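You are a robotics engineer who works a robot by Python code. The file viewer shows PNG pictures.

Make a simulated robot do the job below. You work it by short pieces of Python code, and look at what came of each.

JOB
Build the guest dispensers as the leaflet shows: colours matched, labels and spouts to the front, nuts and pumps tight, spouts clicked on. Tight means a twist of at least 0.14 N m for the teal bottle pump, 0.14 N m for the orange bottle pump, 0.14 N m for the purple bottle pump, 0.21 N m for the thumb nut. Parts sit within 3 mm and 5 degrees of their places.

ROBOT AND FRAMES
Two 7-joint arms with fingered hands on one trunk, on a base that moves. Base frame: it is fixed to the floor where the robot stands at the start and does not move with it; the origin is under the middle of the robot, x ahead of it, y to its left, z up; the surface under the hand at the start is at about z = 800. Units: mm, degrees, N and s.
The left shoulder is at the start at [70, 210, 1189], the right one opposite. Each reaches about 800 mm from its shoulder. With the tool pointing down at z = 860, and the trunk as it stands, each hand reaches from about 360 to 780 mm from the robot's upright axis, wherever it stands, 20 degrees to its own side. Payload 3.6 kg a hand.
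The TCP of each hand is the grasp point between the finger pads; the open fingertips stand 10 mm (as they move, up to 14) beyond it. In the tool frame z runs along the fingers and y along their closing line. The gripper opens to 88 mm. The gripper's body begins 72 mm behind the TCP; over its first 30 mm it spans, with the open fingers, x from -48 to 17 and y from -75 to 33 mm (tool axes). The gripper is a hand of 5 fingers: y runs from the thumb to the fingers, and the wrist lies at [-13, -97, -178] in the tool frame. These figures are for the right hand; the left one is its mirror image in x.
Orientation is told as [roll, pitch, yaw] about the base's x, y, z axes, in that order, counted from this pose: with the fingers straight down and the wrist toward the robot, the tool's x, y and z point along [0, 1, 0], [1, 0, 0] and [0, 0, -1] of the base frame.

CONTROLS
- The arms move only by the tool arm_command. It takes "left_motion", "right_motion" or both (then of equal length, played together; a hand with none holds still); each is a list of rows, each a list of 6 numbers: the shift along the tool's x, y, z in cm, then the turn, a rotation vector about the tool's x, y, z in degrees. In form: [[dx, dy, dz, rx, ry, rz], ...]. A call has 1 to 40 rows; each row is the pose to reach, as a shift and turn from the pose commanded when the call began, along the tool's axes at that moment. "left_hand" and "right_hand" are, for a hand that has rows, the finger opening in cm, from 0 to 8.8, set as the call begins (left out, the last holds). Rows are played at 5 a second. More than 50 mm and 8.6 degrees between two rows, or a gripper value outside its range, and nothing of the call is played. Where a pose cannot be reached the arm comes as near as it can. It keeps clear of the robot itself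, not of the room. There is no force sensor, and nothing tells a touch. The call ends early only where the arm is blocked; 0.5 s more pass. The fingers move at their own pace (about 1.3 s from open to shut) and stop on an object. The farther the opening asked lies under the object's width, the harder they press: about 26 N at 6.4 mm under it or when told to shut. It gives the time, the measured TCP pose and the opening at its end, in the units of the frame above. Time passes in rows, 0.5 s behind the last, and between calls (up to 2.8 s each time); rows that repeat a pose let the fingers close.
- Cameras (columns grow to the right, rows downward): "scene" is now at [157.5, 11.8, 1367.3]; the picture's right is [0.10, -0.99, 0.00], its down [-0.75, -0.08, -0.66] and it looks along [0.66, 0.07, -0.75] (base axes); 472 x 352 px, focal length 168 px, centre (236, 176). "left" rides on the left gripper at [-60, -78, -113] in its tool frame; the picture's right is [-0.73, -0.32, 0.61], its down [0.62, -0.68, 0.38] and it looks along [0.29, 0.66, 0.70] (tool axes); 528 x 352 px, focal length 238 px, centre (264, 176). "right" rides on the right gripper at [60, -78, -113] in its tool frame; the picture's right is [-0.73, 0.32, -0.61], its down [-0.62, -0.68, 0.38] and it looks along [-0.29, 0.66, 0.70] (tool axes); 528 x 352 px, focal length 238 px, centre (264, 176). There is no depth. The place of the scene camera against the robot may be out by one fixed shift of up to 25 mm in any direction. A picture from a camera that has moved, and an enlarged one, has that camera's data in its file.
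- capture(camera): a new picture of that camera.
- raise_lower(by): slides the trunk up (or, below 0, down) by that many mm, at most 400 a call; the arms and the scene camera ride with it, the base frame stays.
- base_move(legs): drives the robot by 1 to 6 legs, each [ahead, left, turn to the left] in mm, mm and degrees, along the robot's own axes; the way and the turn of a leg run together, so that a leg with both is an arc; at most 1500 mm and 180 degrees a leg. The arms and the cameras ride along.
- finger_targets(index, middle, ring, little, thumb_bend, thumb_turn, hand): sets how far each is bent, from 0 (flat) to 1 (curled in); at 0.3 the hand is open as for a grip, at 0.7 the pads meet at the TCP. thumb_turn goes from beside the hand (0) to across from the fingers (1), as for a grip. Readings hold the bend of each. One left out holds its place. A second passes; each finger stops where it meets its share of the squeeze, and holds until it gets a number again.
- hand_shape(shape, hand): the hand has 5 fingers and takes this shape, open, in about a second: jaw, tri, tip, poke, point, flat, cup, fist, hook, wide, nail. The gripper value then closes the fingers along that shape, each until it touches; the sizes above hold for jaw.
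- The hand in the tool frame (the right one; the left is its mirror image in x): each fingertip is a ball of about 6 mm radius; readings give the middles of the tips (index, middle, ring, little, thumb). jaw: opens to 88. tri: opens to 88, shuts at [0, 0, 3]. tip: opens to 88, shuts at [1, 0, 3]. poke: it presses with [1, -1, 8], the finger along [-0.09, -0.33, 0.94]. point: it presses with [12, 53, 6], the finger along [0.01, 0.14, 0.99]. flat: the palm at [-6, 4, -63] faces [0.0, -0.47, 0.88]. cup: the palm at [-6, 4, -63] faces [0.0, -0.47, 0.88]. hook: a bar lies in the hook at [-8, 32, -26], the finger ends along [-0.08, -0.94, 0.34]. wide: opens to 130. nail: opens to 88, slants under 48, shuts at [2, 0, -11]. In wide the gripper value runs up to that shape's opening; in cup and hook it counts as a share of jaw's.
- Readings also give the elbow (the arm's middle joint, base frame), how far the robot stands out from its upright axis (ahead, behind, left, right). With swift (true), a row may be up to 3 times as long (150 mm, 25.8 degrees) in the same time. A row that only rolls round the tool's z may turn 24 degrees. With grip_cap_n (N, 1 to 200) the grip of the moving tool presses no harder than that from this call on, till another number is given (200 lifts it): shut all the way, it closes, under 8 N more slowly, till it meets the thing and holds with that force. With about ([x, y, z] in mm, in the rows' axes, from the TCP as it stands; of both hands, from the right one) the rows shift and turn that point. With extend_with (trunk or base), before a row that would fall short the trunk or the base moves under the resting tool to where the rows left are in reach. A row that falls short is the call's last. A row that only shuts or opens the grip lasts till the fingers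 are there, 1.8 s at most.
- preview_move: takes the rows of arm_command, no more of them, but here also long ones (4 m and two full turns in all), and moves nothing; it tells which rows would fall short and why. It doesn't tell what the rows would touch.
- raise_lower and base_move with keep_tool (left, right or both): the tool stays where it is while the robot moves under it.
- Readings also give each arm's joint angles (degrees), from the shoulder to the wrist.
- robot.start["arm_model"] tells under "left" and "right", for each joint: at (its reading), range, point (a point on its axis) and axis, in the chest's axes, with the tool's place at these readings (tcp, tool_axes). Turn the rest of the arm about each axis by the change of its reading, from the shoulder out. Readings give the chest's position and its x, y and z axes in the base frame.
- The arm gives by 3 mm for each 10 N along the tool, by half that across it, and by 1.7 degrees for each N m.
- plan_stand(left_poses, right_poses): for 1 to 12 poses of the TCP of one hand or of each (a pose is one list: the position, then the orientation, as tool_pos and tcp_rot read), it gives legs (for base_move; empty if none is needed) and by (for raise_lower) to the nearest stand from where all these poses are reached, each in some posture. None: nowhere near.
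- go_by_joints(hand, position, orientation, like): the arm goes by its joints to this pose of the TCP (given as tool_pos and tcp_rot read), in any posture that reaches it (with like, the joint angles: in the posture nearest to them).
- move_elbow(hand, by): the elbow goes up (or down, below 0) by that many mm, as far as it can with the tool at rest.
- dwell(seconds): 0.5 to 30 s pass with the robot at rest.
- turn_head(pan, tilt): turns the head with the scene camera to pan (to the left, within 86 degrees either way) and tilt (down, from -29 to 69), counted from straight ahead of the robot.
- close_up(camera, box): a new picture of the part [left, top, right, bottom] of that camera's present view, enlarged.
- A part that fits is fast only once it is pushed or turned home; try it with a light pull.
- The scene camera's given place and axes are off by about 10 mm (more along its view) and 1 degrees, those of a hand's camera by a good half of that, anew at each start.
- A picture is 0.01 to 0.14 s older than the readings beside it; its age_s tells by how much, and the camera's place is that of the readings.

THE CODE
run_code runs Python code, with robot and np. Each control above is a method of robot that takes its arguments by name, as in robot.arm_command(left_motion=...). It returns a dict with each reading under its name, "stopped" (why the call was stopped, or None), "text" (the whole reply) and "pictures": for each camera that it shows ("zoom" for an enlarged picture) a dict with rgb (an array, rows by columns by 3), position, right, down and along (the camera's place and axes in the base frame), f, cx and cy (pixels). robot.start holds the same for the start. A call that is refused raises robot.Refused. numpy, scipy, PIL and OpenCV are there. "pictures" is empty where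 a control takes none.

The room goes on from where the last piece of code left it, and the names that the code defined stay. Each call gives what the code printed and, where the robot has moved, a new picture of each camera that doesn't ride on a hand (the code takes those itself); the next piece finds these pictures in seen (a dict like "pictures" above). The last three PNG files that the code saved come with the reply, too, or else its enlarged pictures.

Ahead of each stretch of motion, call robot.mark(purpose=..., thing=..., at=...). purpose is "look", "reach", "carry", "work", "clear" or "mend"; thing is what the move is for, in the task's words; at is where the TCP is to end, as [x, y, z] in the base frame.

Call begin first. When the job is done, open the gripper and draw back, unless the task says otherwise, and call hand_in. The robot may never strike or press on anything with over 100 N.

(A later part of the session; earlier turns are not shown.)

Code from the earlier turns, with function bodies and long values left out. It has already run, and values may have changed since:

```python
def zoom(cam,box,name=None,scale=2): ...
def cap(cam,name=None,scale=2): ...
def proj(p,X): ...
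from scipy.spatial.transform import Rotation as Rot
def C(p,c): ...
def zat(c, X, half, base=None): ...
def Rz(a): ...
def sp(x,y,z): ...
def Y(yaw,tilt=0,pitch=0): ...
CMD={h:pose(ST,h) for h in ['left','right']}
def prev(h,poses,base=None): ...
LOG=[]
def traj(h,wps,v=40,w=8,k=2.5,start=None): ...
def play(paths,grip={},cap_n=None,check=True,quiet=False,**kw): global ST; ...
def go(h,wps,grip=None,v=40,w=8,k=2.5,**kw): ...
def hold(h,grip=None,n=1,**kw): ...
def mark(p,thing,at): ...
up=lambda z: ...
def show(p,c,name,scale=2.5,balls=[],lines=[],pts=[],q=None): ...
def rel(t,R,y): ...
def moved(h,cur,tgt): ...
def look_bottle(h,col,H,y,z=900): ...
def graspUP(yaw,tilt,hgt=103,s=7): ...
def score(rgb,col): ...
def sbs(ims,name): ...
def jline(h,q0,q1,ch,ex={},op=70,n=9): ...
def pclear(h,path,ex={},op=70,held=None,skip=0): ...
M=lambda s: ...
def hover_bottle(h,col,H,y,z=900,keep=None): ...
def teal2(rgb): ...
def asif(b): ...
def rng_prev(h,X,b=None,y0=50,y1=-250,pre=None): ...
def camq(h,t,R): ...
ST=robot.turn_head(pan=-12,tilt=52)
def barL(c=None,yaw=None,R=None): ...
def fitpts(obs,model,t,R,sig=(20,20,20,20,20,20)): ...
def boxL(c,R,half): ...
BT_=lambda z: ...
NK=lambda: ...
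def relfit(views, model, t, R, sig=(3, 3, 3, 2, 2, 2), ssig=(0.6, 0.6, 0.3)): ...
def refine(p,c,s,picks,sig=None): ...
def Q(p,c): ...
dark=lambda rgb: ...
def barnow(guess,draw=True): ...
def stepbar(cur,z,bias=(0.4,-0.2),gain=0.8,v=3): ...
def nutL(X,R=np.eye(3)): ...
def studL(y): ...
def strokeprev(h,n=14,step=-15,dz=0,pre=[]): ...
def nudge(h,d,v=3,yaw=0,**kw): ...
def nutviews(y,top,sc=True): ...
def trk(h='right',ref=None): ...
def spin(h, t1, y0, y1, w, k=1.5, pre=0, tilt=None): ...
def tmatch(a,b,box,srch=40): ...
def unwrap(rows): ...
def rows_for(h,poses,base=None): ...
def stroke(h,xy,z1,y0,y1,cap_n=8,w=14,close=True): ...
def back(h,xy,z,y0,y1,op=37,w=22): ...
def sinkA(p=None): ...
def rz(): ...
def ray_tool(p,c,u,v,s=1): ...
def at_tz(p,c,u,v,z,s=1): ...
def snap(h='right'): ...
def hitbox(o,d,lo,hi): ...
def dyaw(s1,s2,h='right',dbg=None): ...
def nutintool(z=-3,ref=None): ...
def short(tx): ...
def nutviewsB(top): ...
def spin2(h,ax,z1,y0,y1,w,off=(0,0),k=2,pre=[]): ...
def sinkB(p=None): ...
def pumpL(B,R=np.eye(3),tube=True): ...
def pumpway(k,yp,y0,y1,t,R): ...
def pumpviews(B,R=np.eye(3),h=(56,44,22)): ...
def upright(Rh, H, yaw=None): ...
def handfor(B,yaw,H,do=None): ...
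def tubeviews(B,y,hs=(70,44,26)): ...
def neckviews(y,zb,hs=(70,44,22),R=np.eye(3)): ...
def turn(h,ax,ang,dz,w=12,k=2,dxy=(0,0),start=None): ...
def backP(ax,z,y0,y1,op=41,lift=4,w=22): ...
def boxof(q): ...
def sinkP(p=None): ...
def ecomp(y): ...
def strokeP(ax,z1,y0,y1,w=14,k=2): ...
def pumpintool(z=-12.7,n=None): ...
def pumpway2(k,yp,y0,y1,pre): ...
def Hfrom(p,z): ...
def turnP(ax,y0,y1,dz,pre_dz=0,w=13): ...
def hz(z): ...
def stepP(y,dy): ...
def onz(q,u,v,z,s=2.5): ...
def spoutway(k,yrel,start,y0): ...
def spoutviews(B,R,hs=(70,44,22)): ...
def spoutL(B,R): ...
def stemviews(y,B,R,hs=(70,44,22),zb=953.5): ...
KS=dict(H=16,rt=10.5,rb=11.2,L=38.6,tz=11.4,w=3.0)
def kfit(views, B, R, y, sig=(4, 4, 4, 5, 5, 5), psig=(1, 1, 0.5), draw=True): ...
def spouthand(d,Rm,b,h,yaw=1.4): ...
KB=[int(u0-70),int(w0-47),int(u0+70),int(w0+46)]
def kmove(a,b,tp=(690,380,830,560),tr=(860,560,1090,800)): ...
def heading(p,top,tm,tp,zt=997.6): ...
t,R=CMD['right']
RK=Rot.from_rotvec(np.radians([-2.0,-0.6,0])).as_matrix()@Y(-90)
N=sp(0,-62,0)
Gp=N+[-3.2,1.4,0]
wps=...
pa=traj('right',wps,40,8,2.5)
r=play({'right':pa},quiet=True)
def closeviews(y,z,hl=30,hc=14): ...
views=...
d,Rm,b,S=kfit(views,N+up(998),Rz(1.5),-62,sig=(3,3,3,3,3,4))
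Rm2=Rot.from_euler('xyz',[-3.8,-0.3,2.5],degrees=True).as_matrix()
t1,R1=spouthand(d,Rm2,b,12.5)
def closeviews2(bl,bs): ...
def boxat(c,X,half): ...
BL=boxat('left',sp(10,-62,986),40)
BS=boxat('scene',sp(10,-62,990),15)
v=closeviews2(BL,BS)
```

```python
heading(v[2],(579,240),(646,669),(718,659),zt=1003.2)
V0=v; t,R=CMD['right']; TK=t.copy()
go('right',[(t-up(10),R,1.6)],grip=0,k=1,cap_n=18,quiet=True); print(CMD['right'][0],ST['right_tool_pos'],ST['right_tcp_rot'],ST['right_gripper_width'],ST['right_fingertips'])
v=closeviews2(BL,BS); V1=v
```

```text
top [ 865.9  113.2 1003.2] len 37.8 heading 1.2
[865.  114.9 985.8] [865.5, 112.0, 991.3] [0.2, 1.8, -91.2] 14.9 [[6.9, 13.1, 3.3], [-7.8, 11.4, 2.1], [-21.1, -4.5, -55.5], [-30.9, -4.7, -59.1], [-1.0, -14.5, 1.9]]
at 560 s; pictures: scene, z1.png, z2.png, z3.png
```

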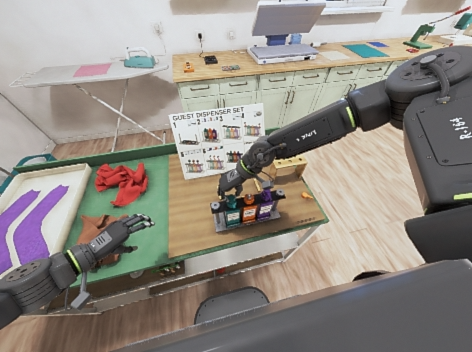

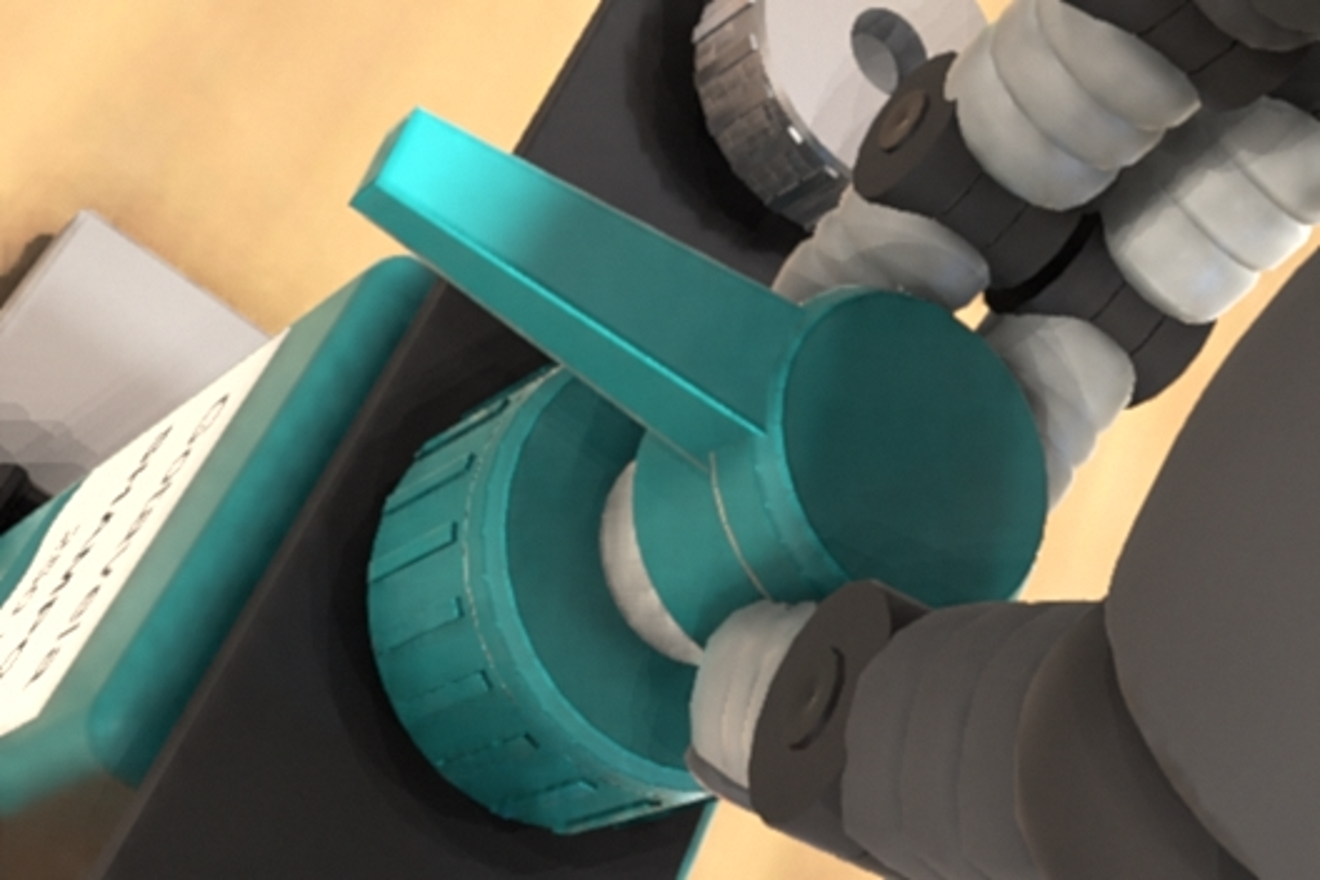

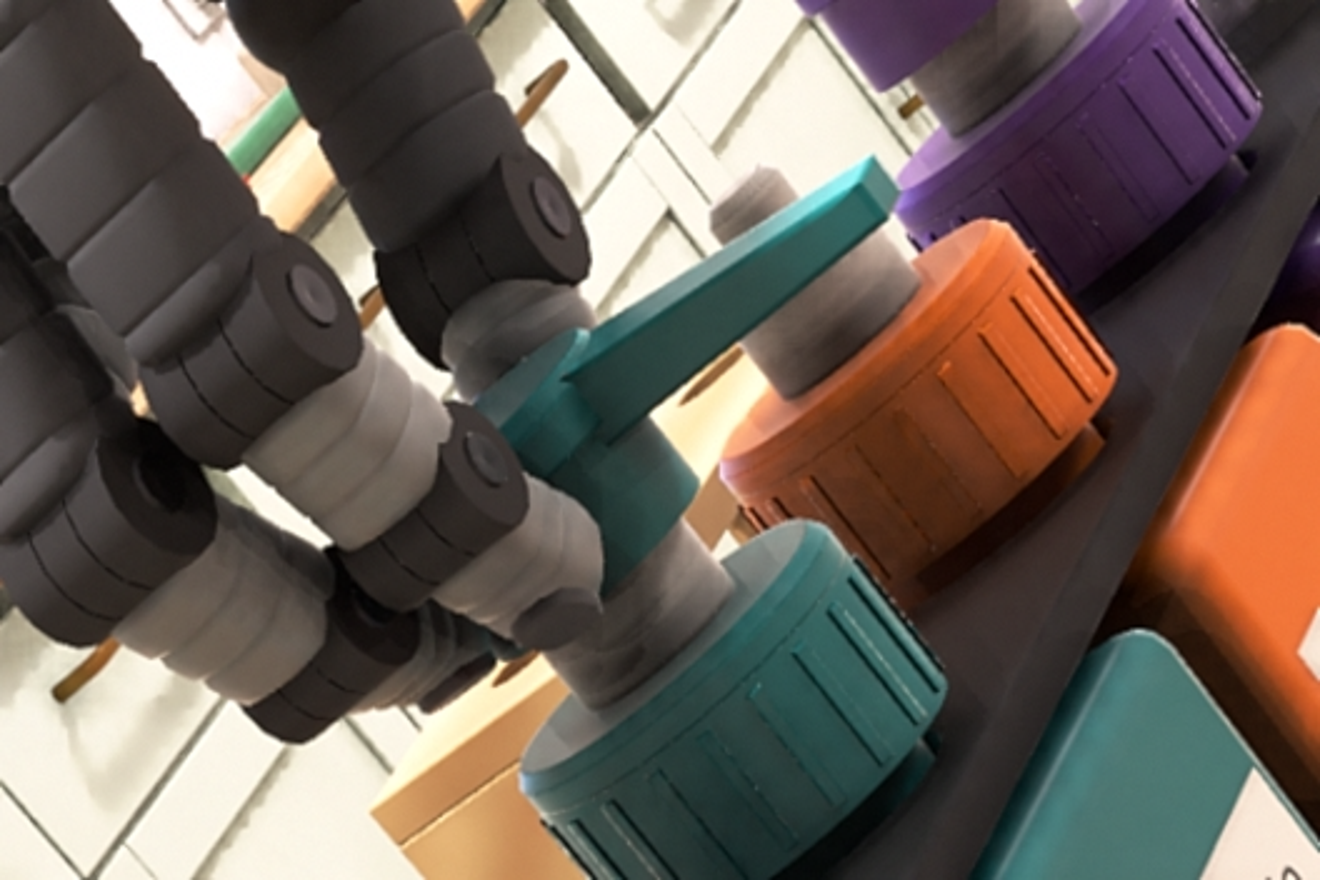

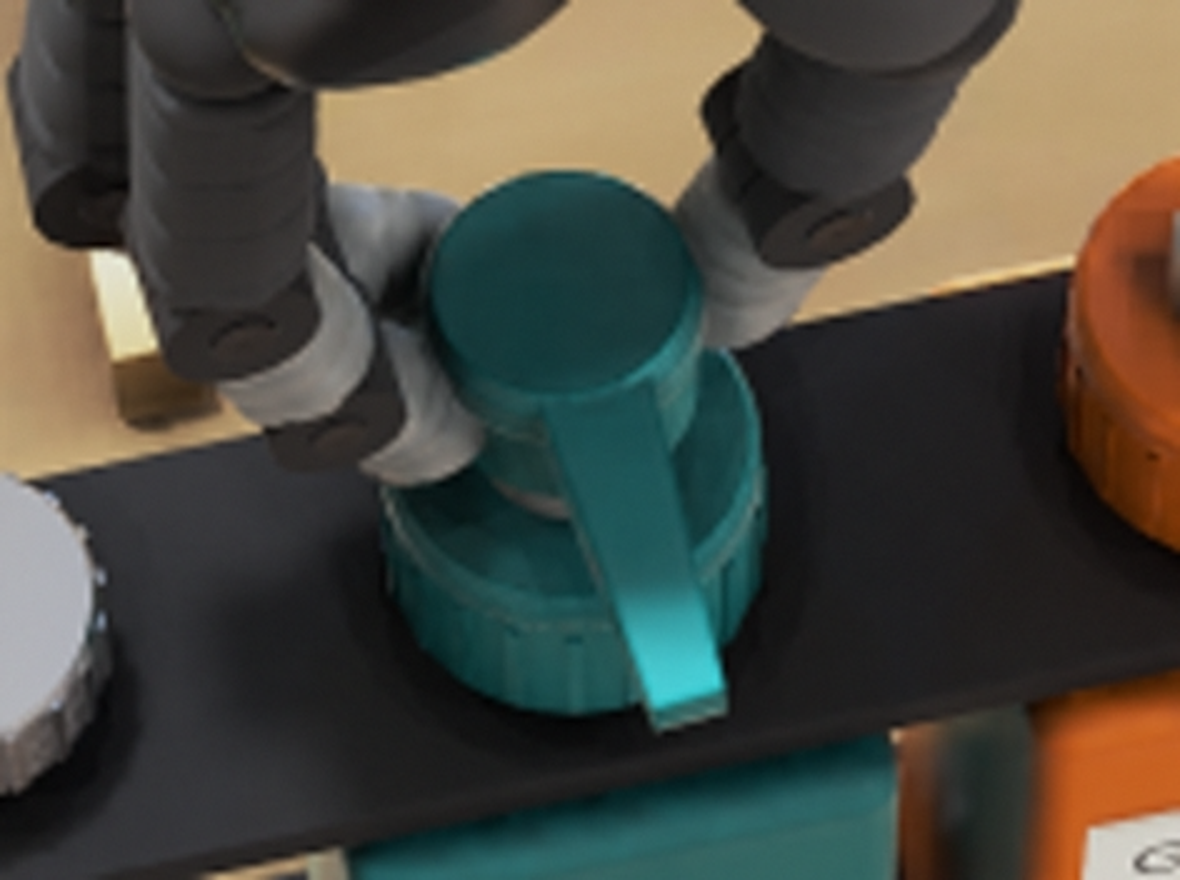

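```python
heading(v[2],(564,284),(652,711),(725,692),zt=997.9)
t,R=CMD['right']
go('right',[(t+up(7.6),Rz(-1.5)@R,2)],grip=0,k=1,cap_n=8,quiet=True); print(CMD['right'][0],ST['right_tool_pos'],ST['right_tcp_rot'],ST['right_gripper_width'],ST['right_fingertips'])
v=closeviews2(BL,BS)
def kmove(a,b,tp,tr,tn,ppm):
    d1,s1=tmatch(a,b,tp,srch=20); d0,s0=tmatch(a,b,tr,srch=14); dn,sn=tmatch(a,b,tn,srch=14); e=d1-d0; g=d0-dn
    print('spout vs pump: down %.2f side %.2f; pump vs stand: down %.2f side %.2f'%(e@[.62,.78]/ppm,e@[.78,-.62]/ppm,g@[.62,.78]/ppm,g@[.78,-.62]/ppm),'%.2f %.2f %.2f'%(s1,s0,sn))
kmove(V1[1],v[1],(610,400,720,540),(740,510,960,760),(930,210,1130,440),12.4)
```

```text
top [866.9 111.5 997.9] len 37.8 heading 4.1
[865.  114.9 993.4] [864.6, 112.7, 996.8] [0.3, 1.8, -92.6] 14.4 [[8.4, 13.6, 4.4], [-7.8, 11.1, 1.9], [-21.1, -4.5, -55.5], [-30.9, -4.7, -59.1], [1.7, -15.1, 3.0]]
spout vs pump: down -1.95 side 0.56; pump vs stand: down -0.24 side 0.89 0.82 0.96 1.00
at 562 s; pictures: scene, z1.png, z2.png, z3.png
```

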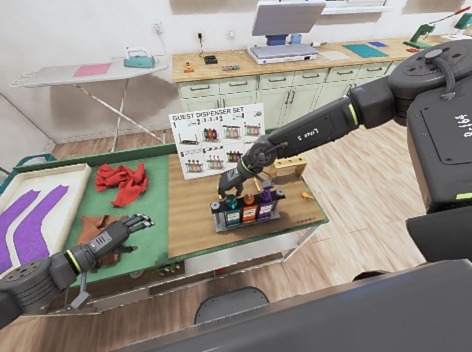

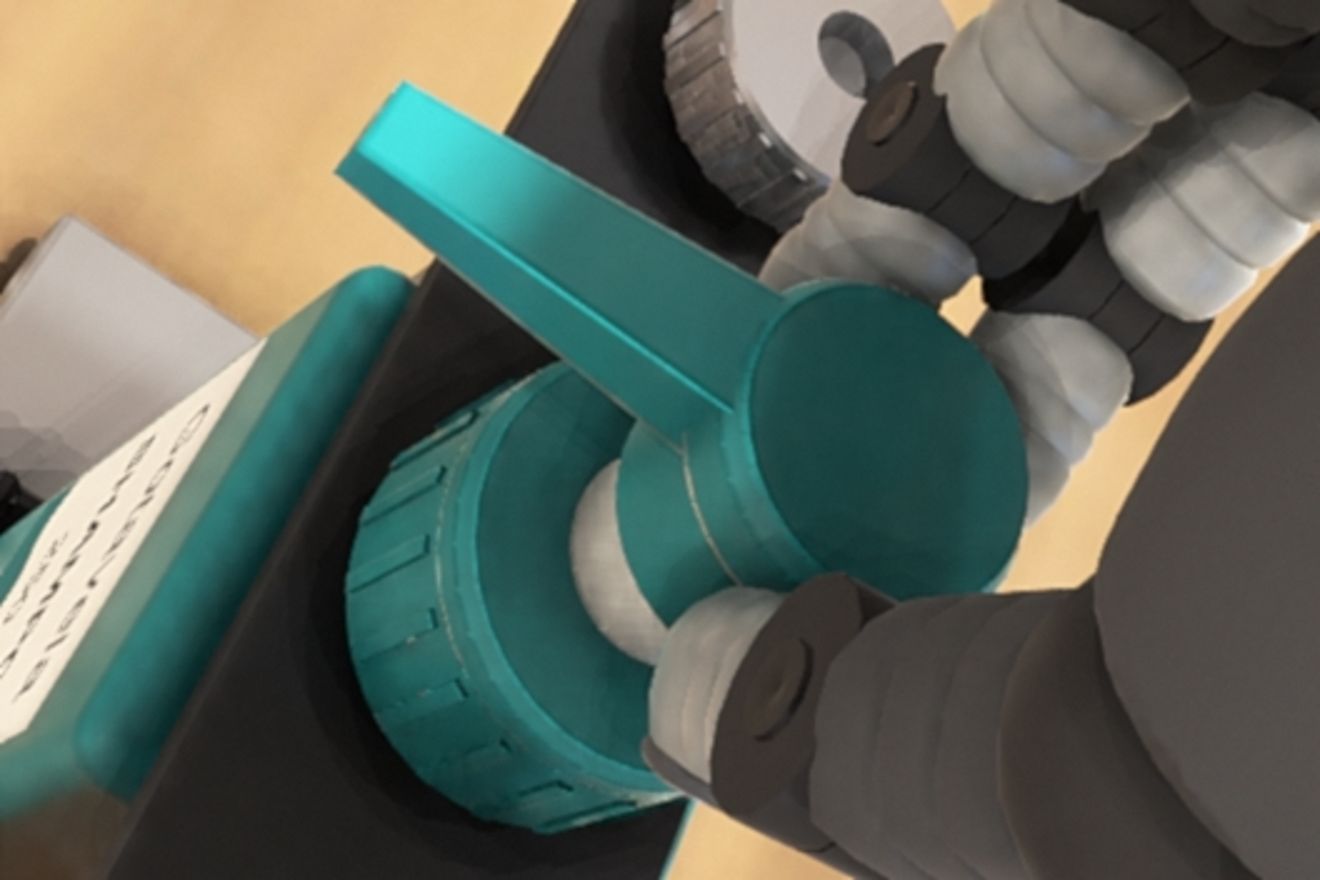

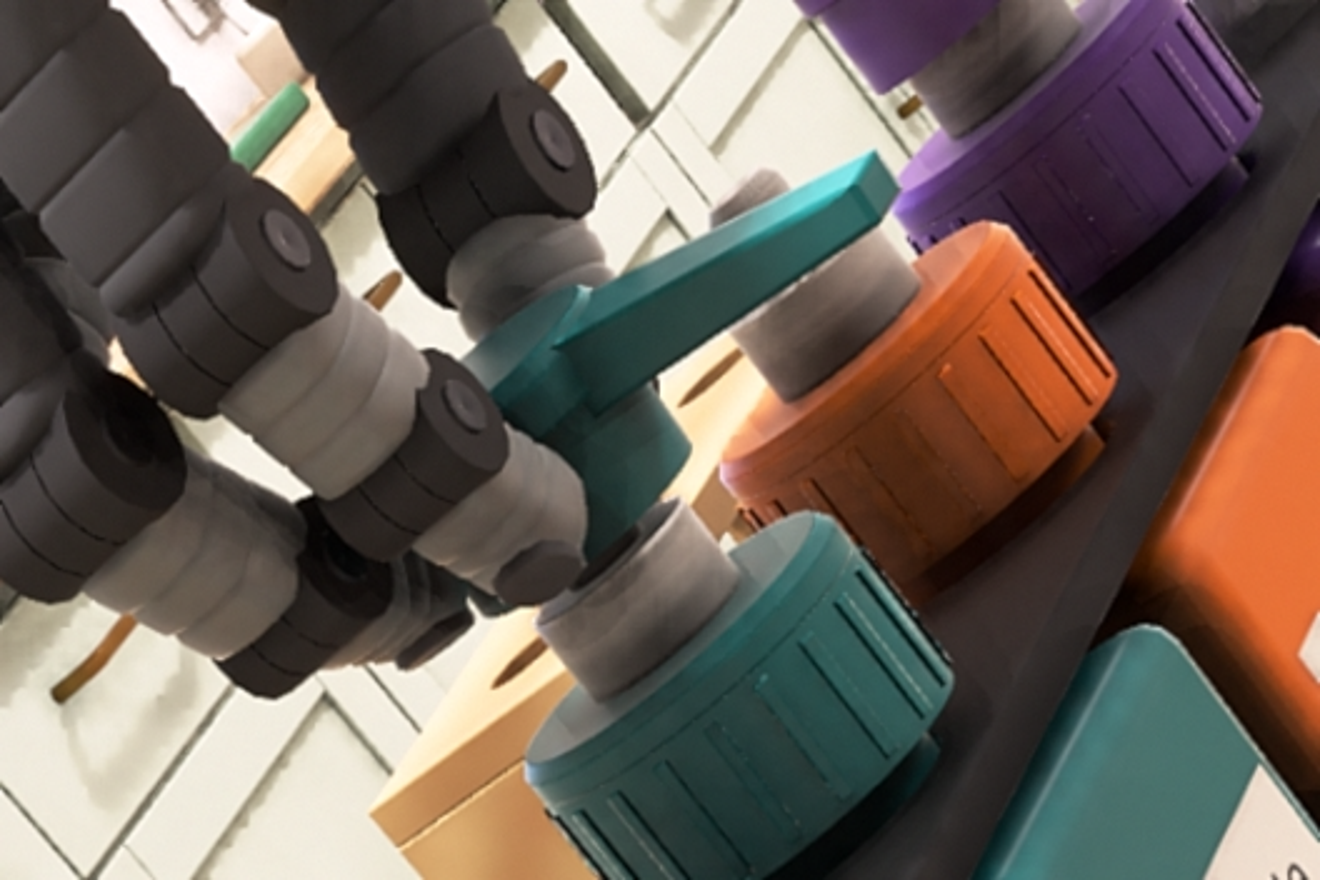

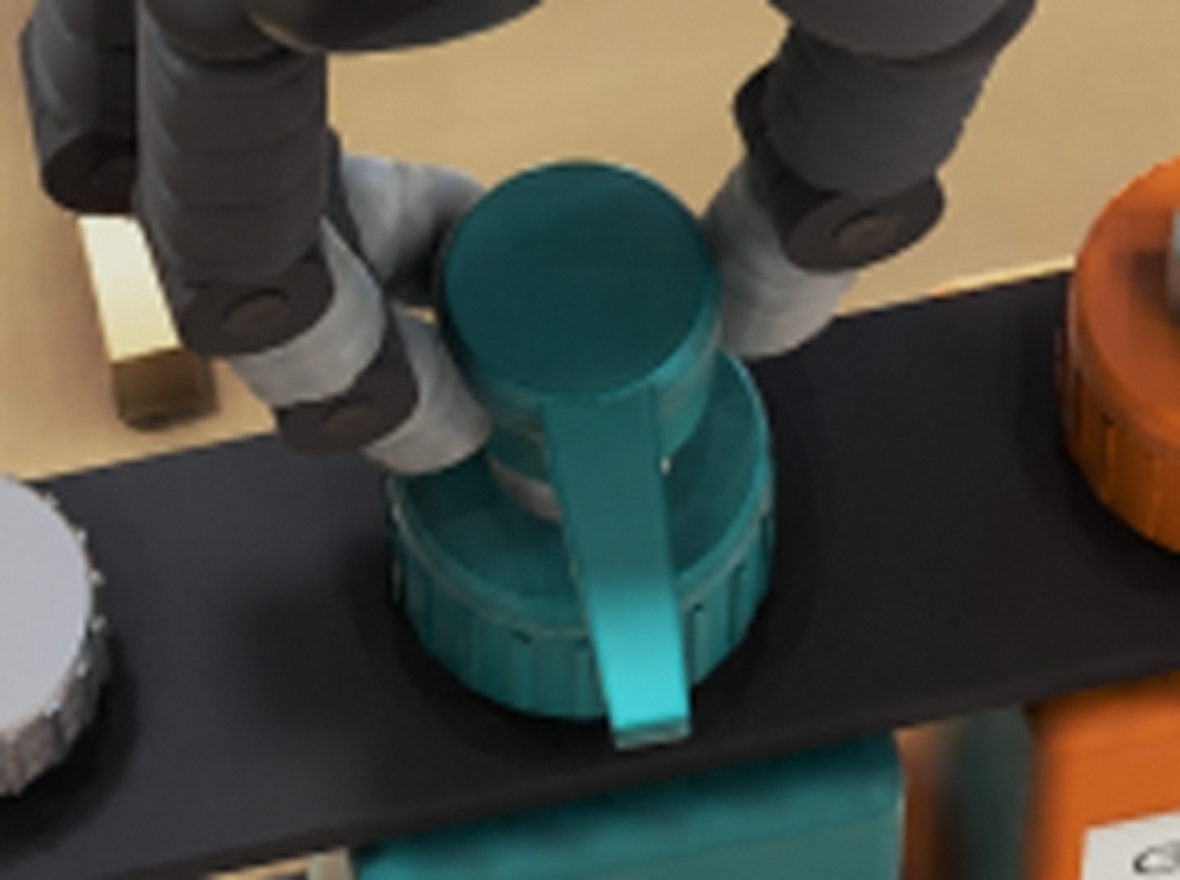

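```python
t,R=CMD['right']
mark('mend','teal spout',t+up(11))
go('right',[(t+up(11),Rz(3)@R,3,2)],k=1,quiet=True)
hold('right',0,2,cap_n=24,quiet=True); print(CMD['right'][0],ST['right_tool_pos'],ST['right_tcp_rot'],ST['right_gripper_width'],ST['right_fingertips'])
v=closeviews2(BL,BS)
```

```text
[ 865.   114.9 1004.4] [866.3, 111.9, 1005.8] [0.4, 1.9, -89.8] 12.1 [[8.4, 13.6, 4.4], [-7.0, 10.0, 3.1], [-20.8, -3.1, -54.8], [-30.9, -4.7, -59.1], [1.2, -13.3, 1.5]]
at 565 s; pictures: scene, z1.png, z2.png, z3.png
```

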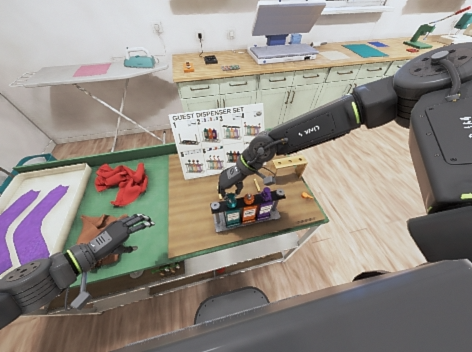

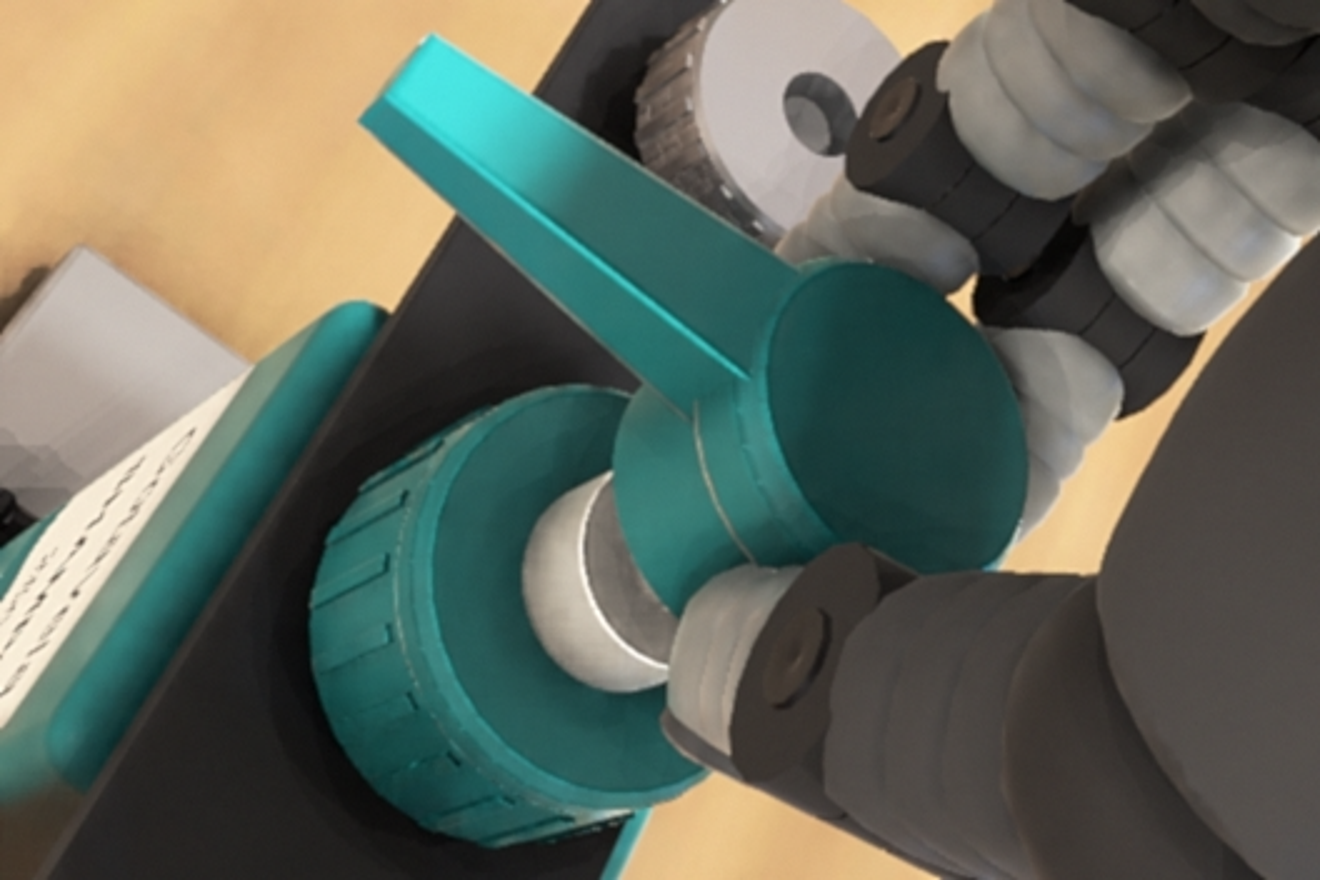

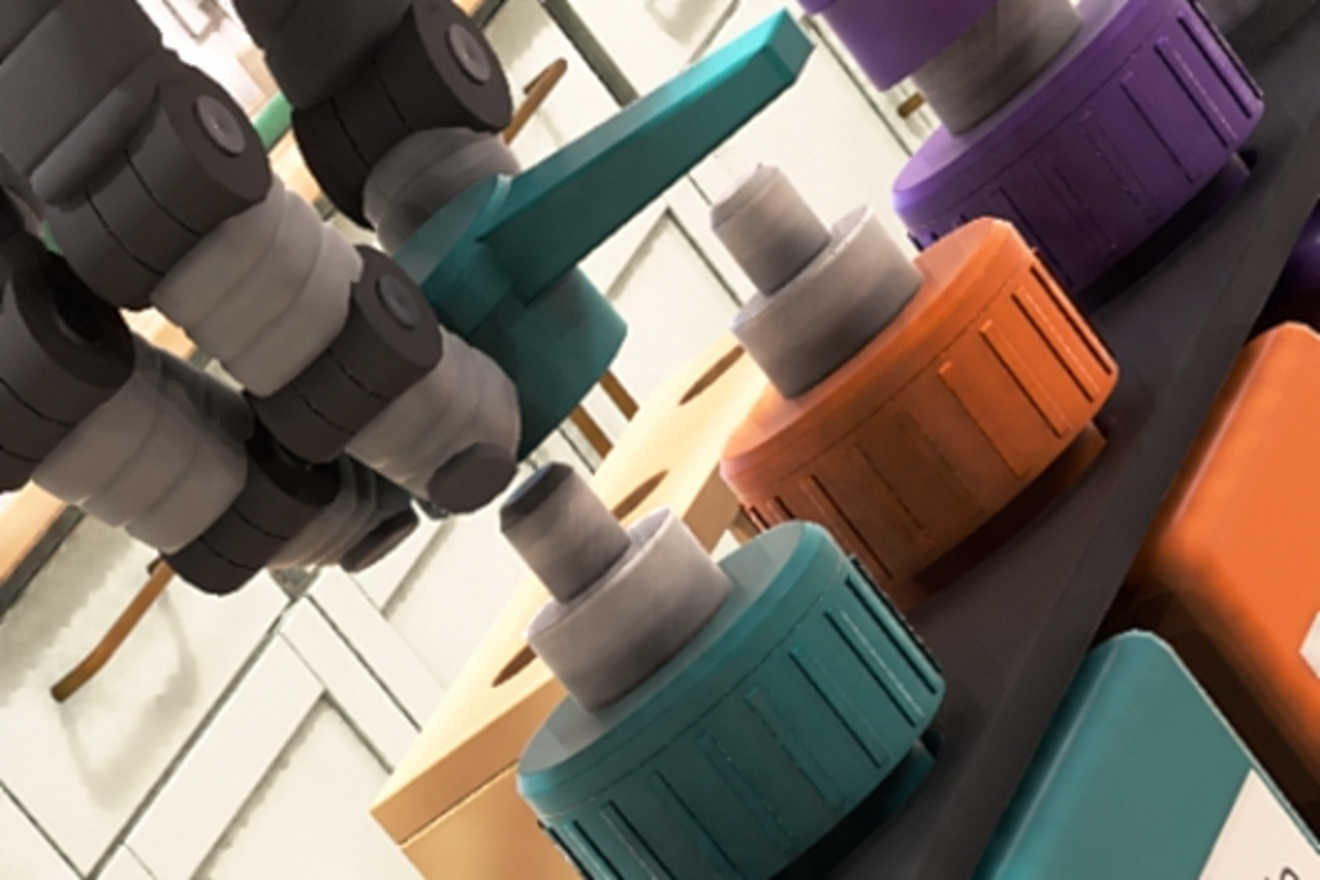

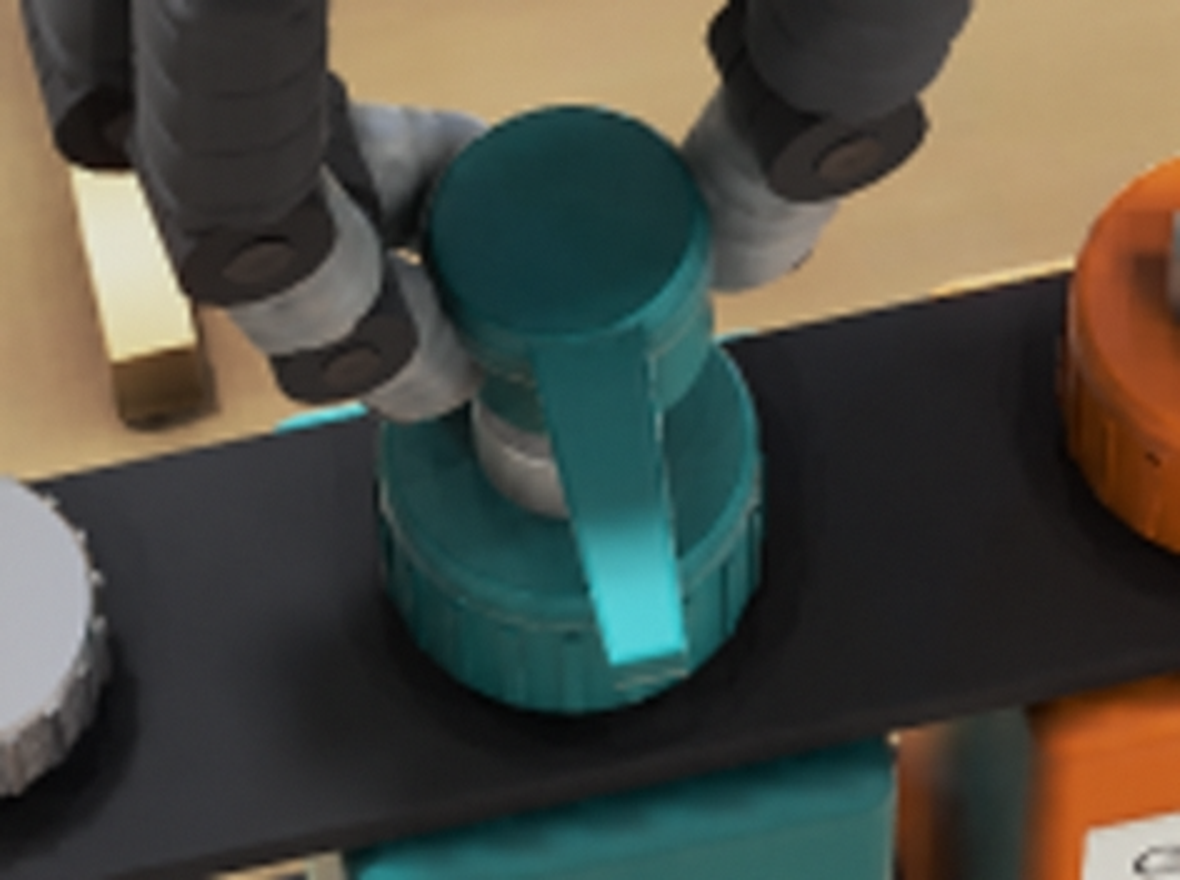

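```python
views=[(v[0],'right',{'top':[(768,370),(780,305),(815,268),(858,262),(912,277),(965,315),(1008,380),(1028,460),(1018,525),(990,568),(835,535),(797,480),(775,420)],'bot':[(632,397),(617,435),(613,480),(623,530),(648,580),(678,615)],'t-':(432,35),'t+':(385,97),
   'boss':[(582,550),(588,505),(608,474),(590,595),(620,640),(662,666)]}),
 (v[1],'left',{'botc':(527,422),'bot':[(610,368),(575,410),(525,458)],'stemc':(530,484),'bossc':(598,571),'t+':(785,11),'t-':(768,40)}),
 (v[2],'scene',{'top':[(432,225),(465,150),(565,107),(640,126),(685,172),(697,220),(665,292),(580,331),(505,324),(452,283)],'t-':(612,665),'t+':(684,652),'bot':[(482,402),(515,425),(548,433),(680,397),(708,350)],'boss':[(475,410),(498,444),(550,462)],'ctop':[(385,445),(410,535),(480,588),(570,600),(715,520),(748,440),(735,375)]})]
d,Rm,b,S=kfit(views,N+up(995),Rz(-1),-62,sig=(3,3,3,5,5,5))
```

```text
max res 4.0 | spout bottom - boss top [2.76, 1.19, 14.5] sd [0.21, 0.23, 0.24] | rpy [4.9, -0.4, -1.4] sd [0.7, 0.6, 0.3] | pump shift [-1.0, -1.0, 0.2] {'H': 17.25, 'rt': 10.75, 'rb': 10.74, 'L': 37.85, 'tz': 12.09, 'w': 2.94}
at 565 s; pictures: z1.png, z2.png, z3.png
```

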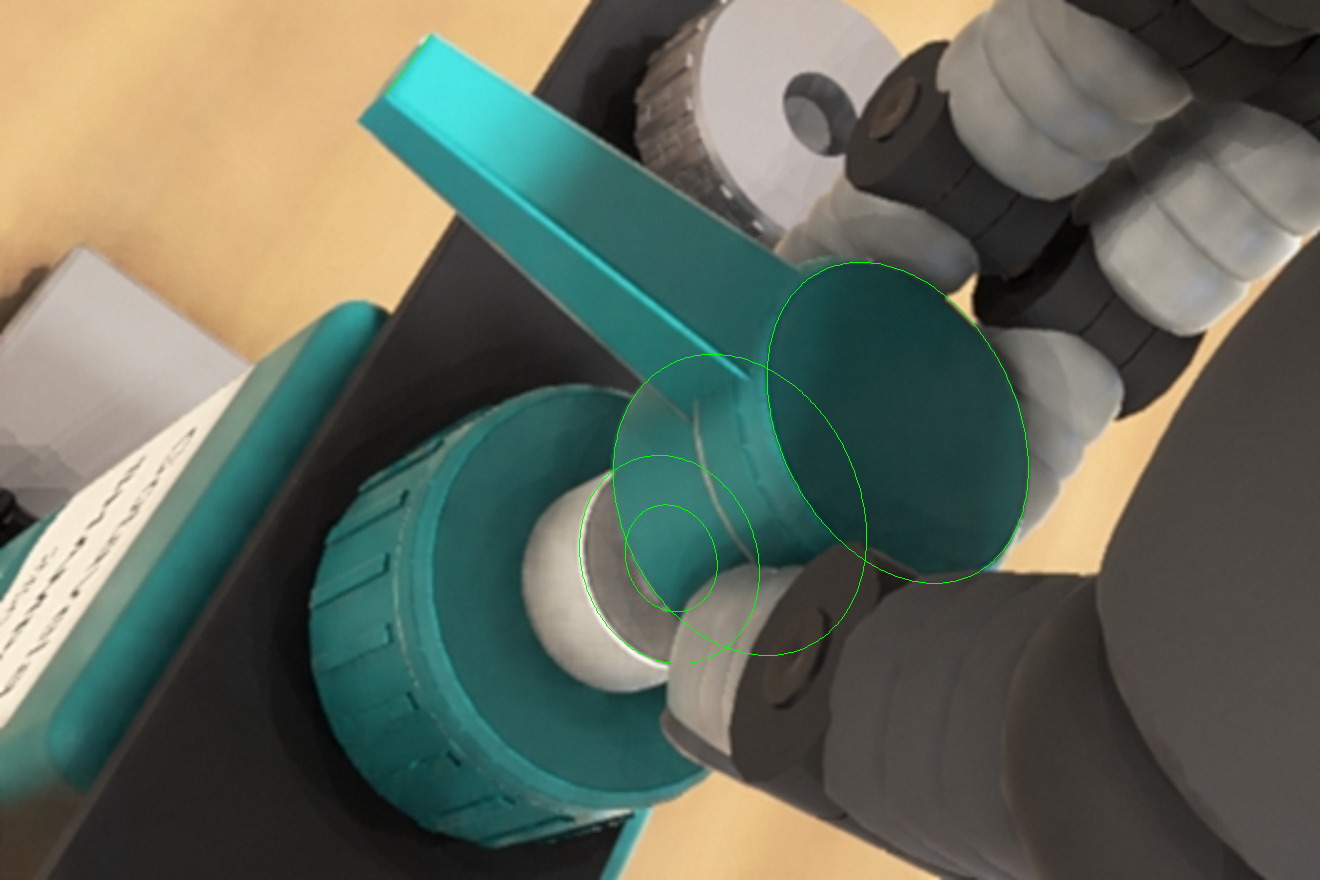

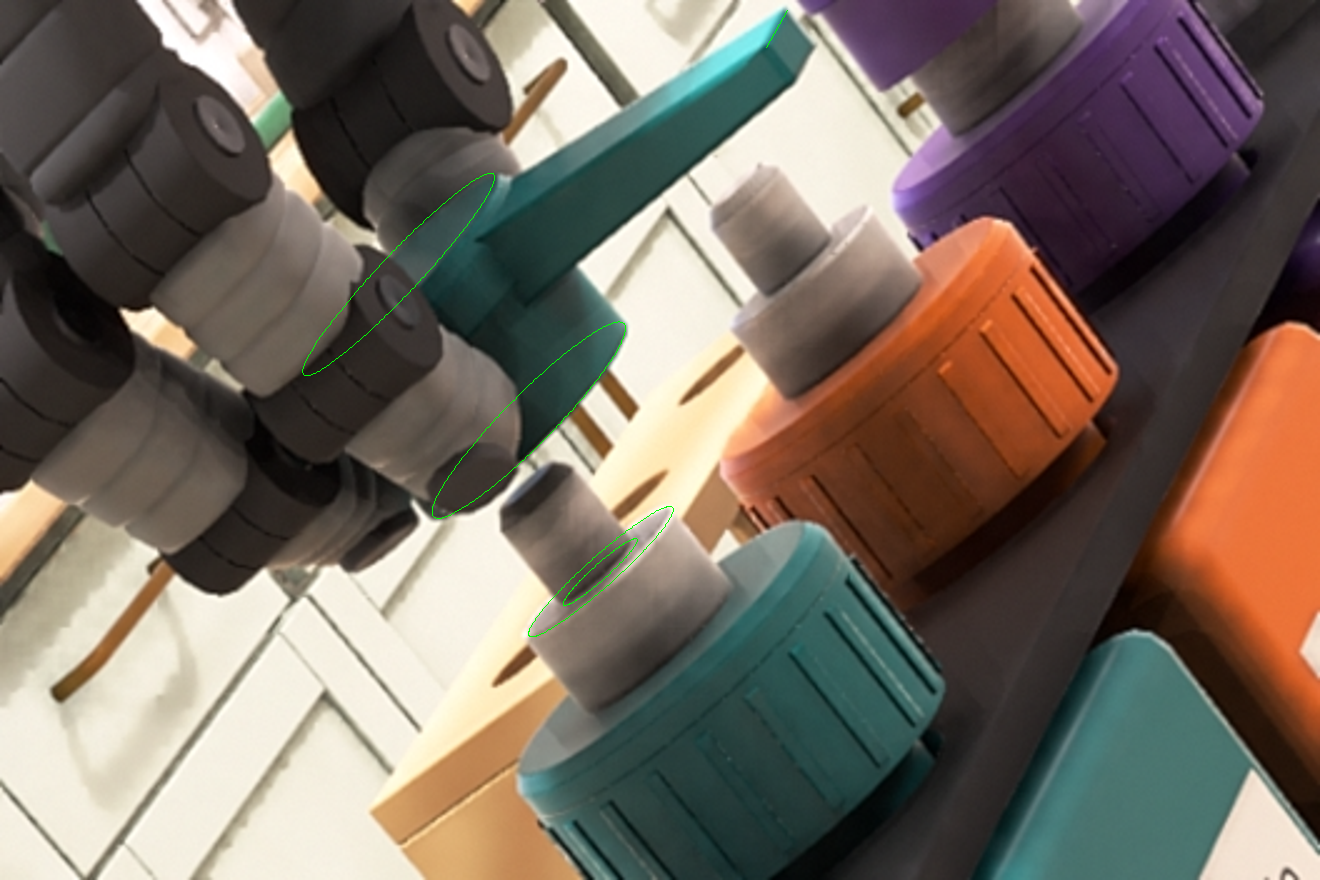

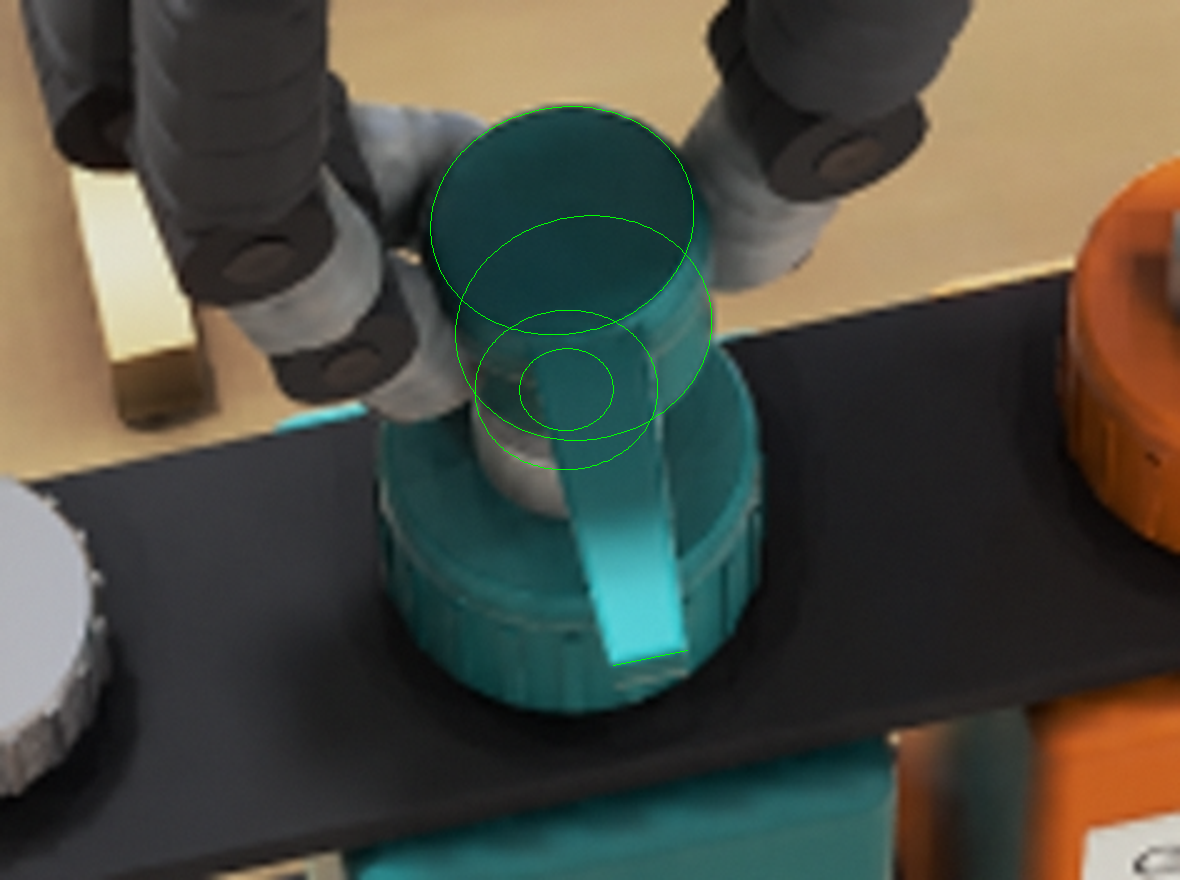

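```python
KS.update(H=16.8,rt=10.75,rb=10.85,L=37.9,tz=12.2,w=2.95)
Rm2=Rot.from_euler('xyz',[4.5,-0.3,-1.4],degrees=True).as_matrix()
t1,R1=spouthand(d,Rm2,b,12.6); print(t1-CMD['right'][0])
mark('mend','teal spout',t1-up(12))
go('right',[(t1,R1,1.5,1.8),(t1-up(6.8),R1,2)],k=1,quiet=True); print(CMD['right'][0],ST['right_tool_pos'],ST['right_tcp_rot'],ST['right_fingertips'])
v=closeviews2(BL,BS)
```

```text
[-2.7 -0.6 -1.9]
[862.2 114.3 995.7] [863.8, 112.7, 995.7] [-0.4, -2.4, -87.0] [[7.2, 12.7, 3.5], [-7.8, 9.5, 2.5], [-20.8, -3.1, -54.8], [-30.9, -4.7, -59.1], [-0.2, -13.0, 2.4]]
at 567 s; pictures: scene, z1.png, z2.png, z3.png
```

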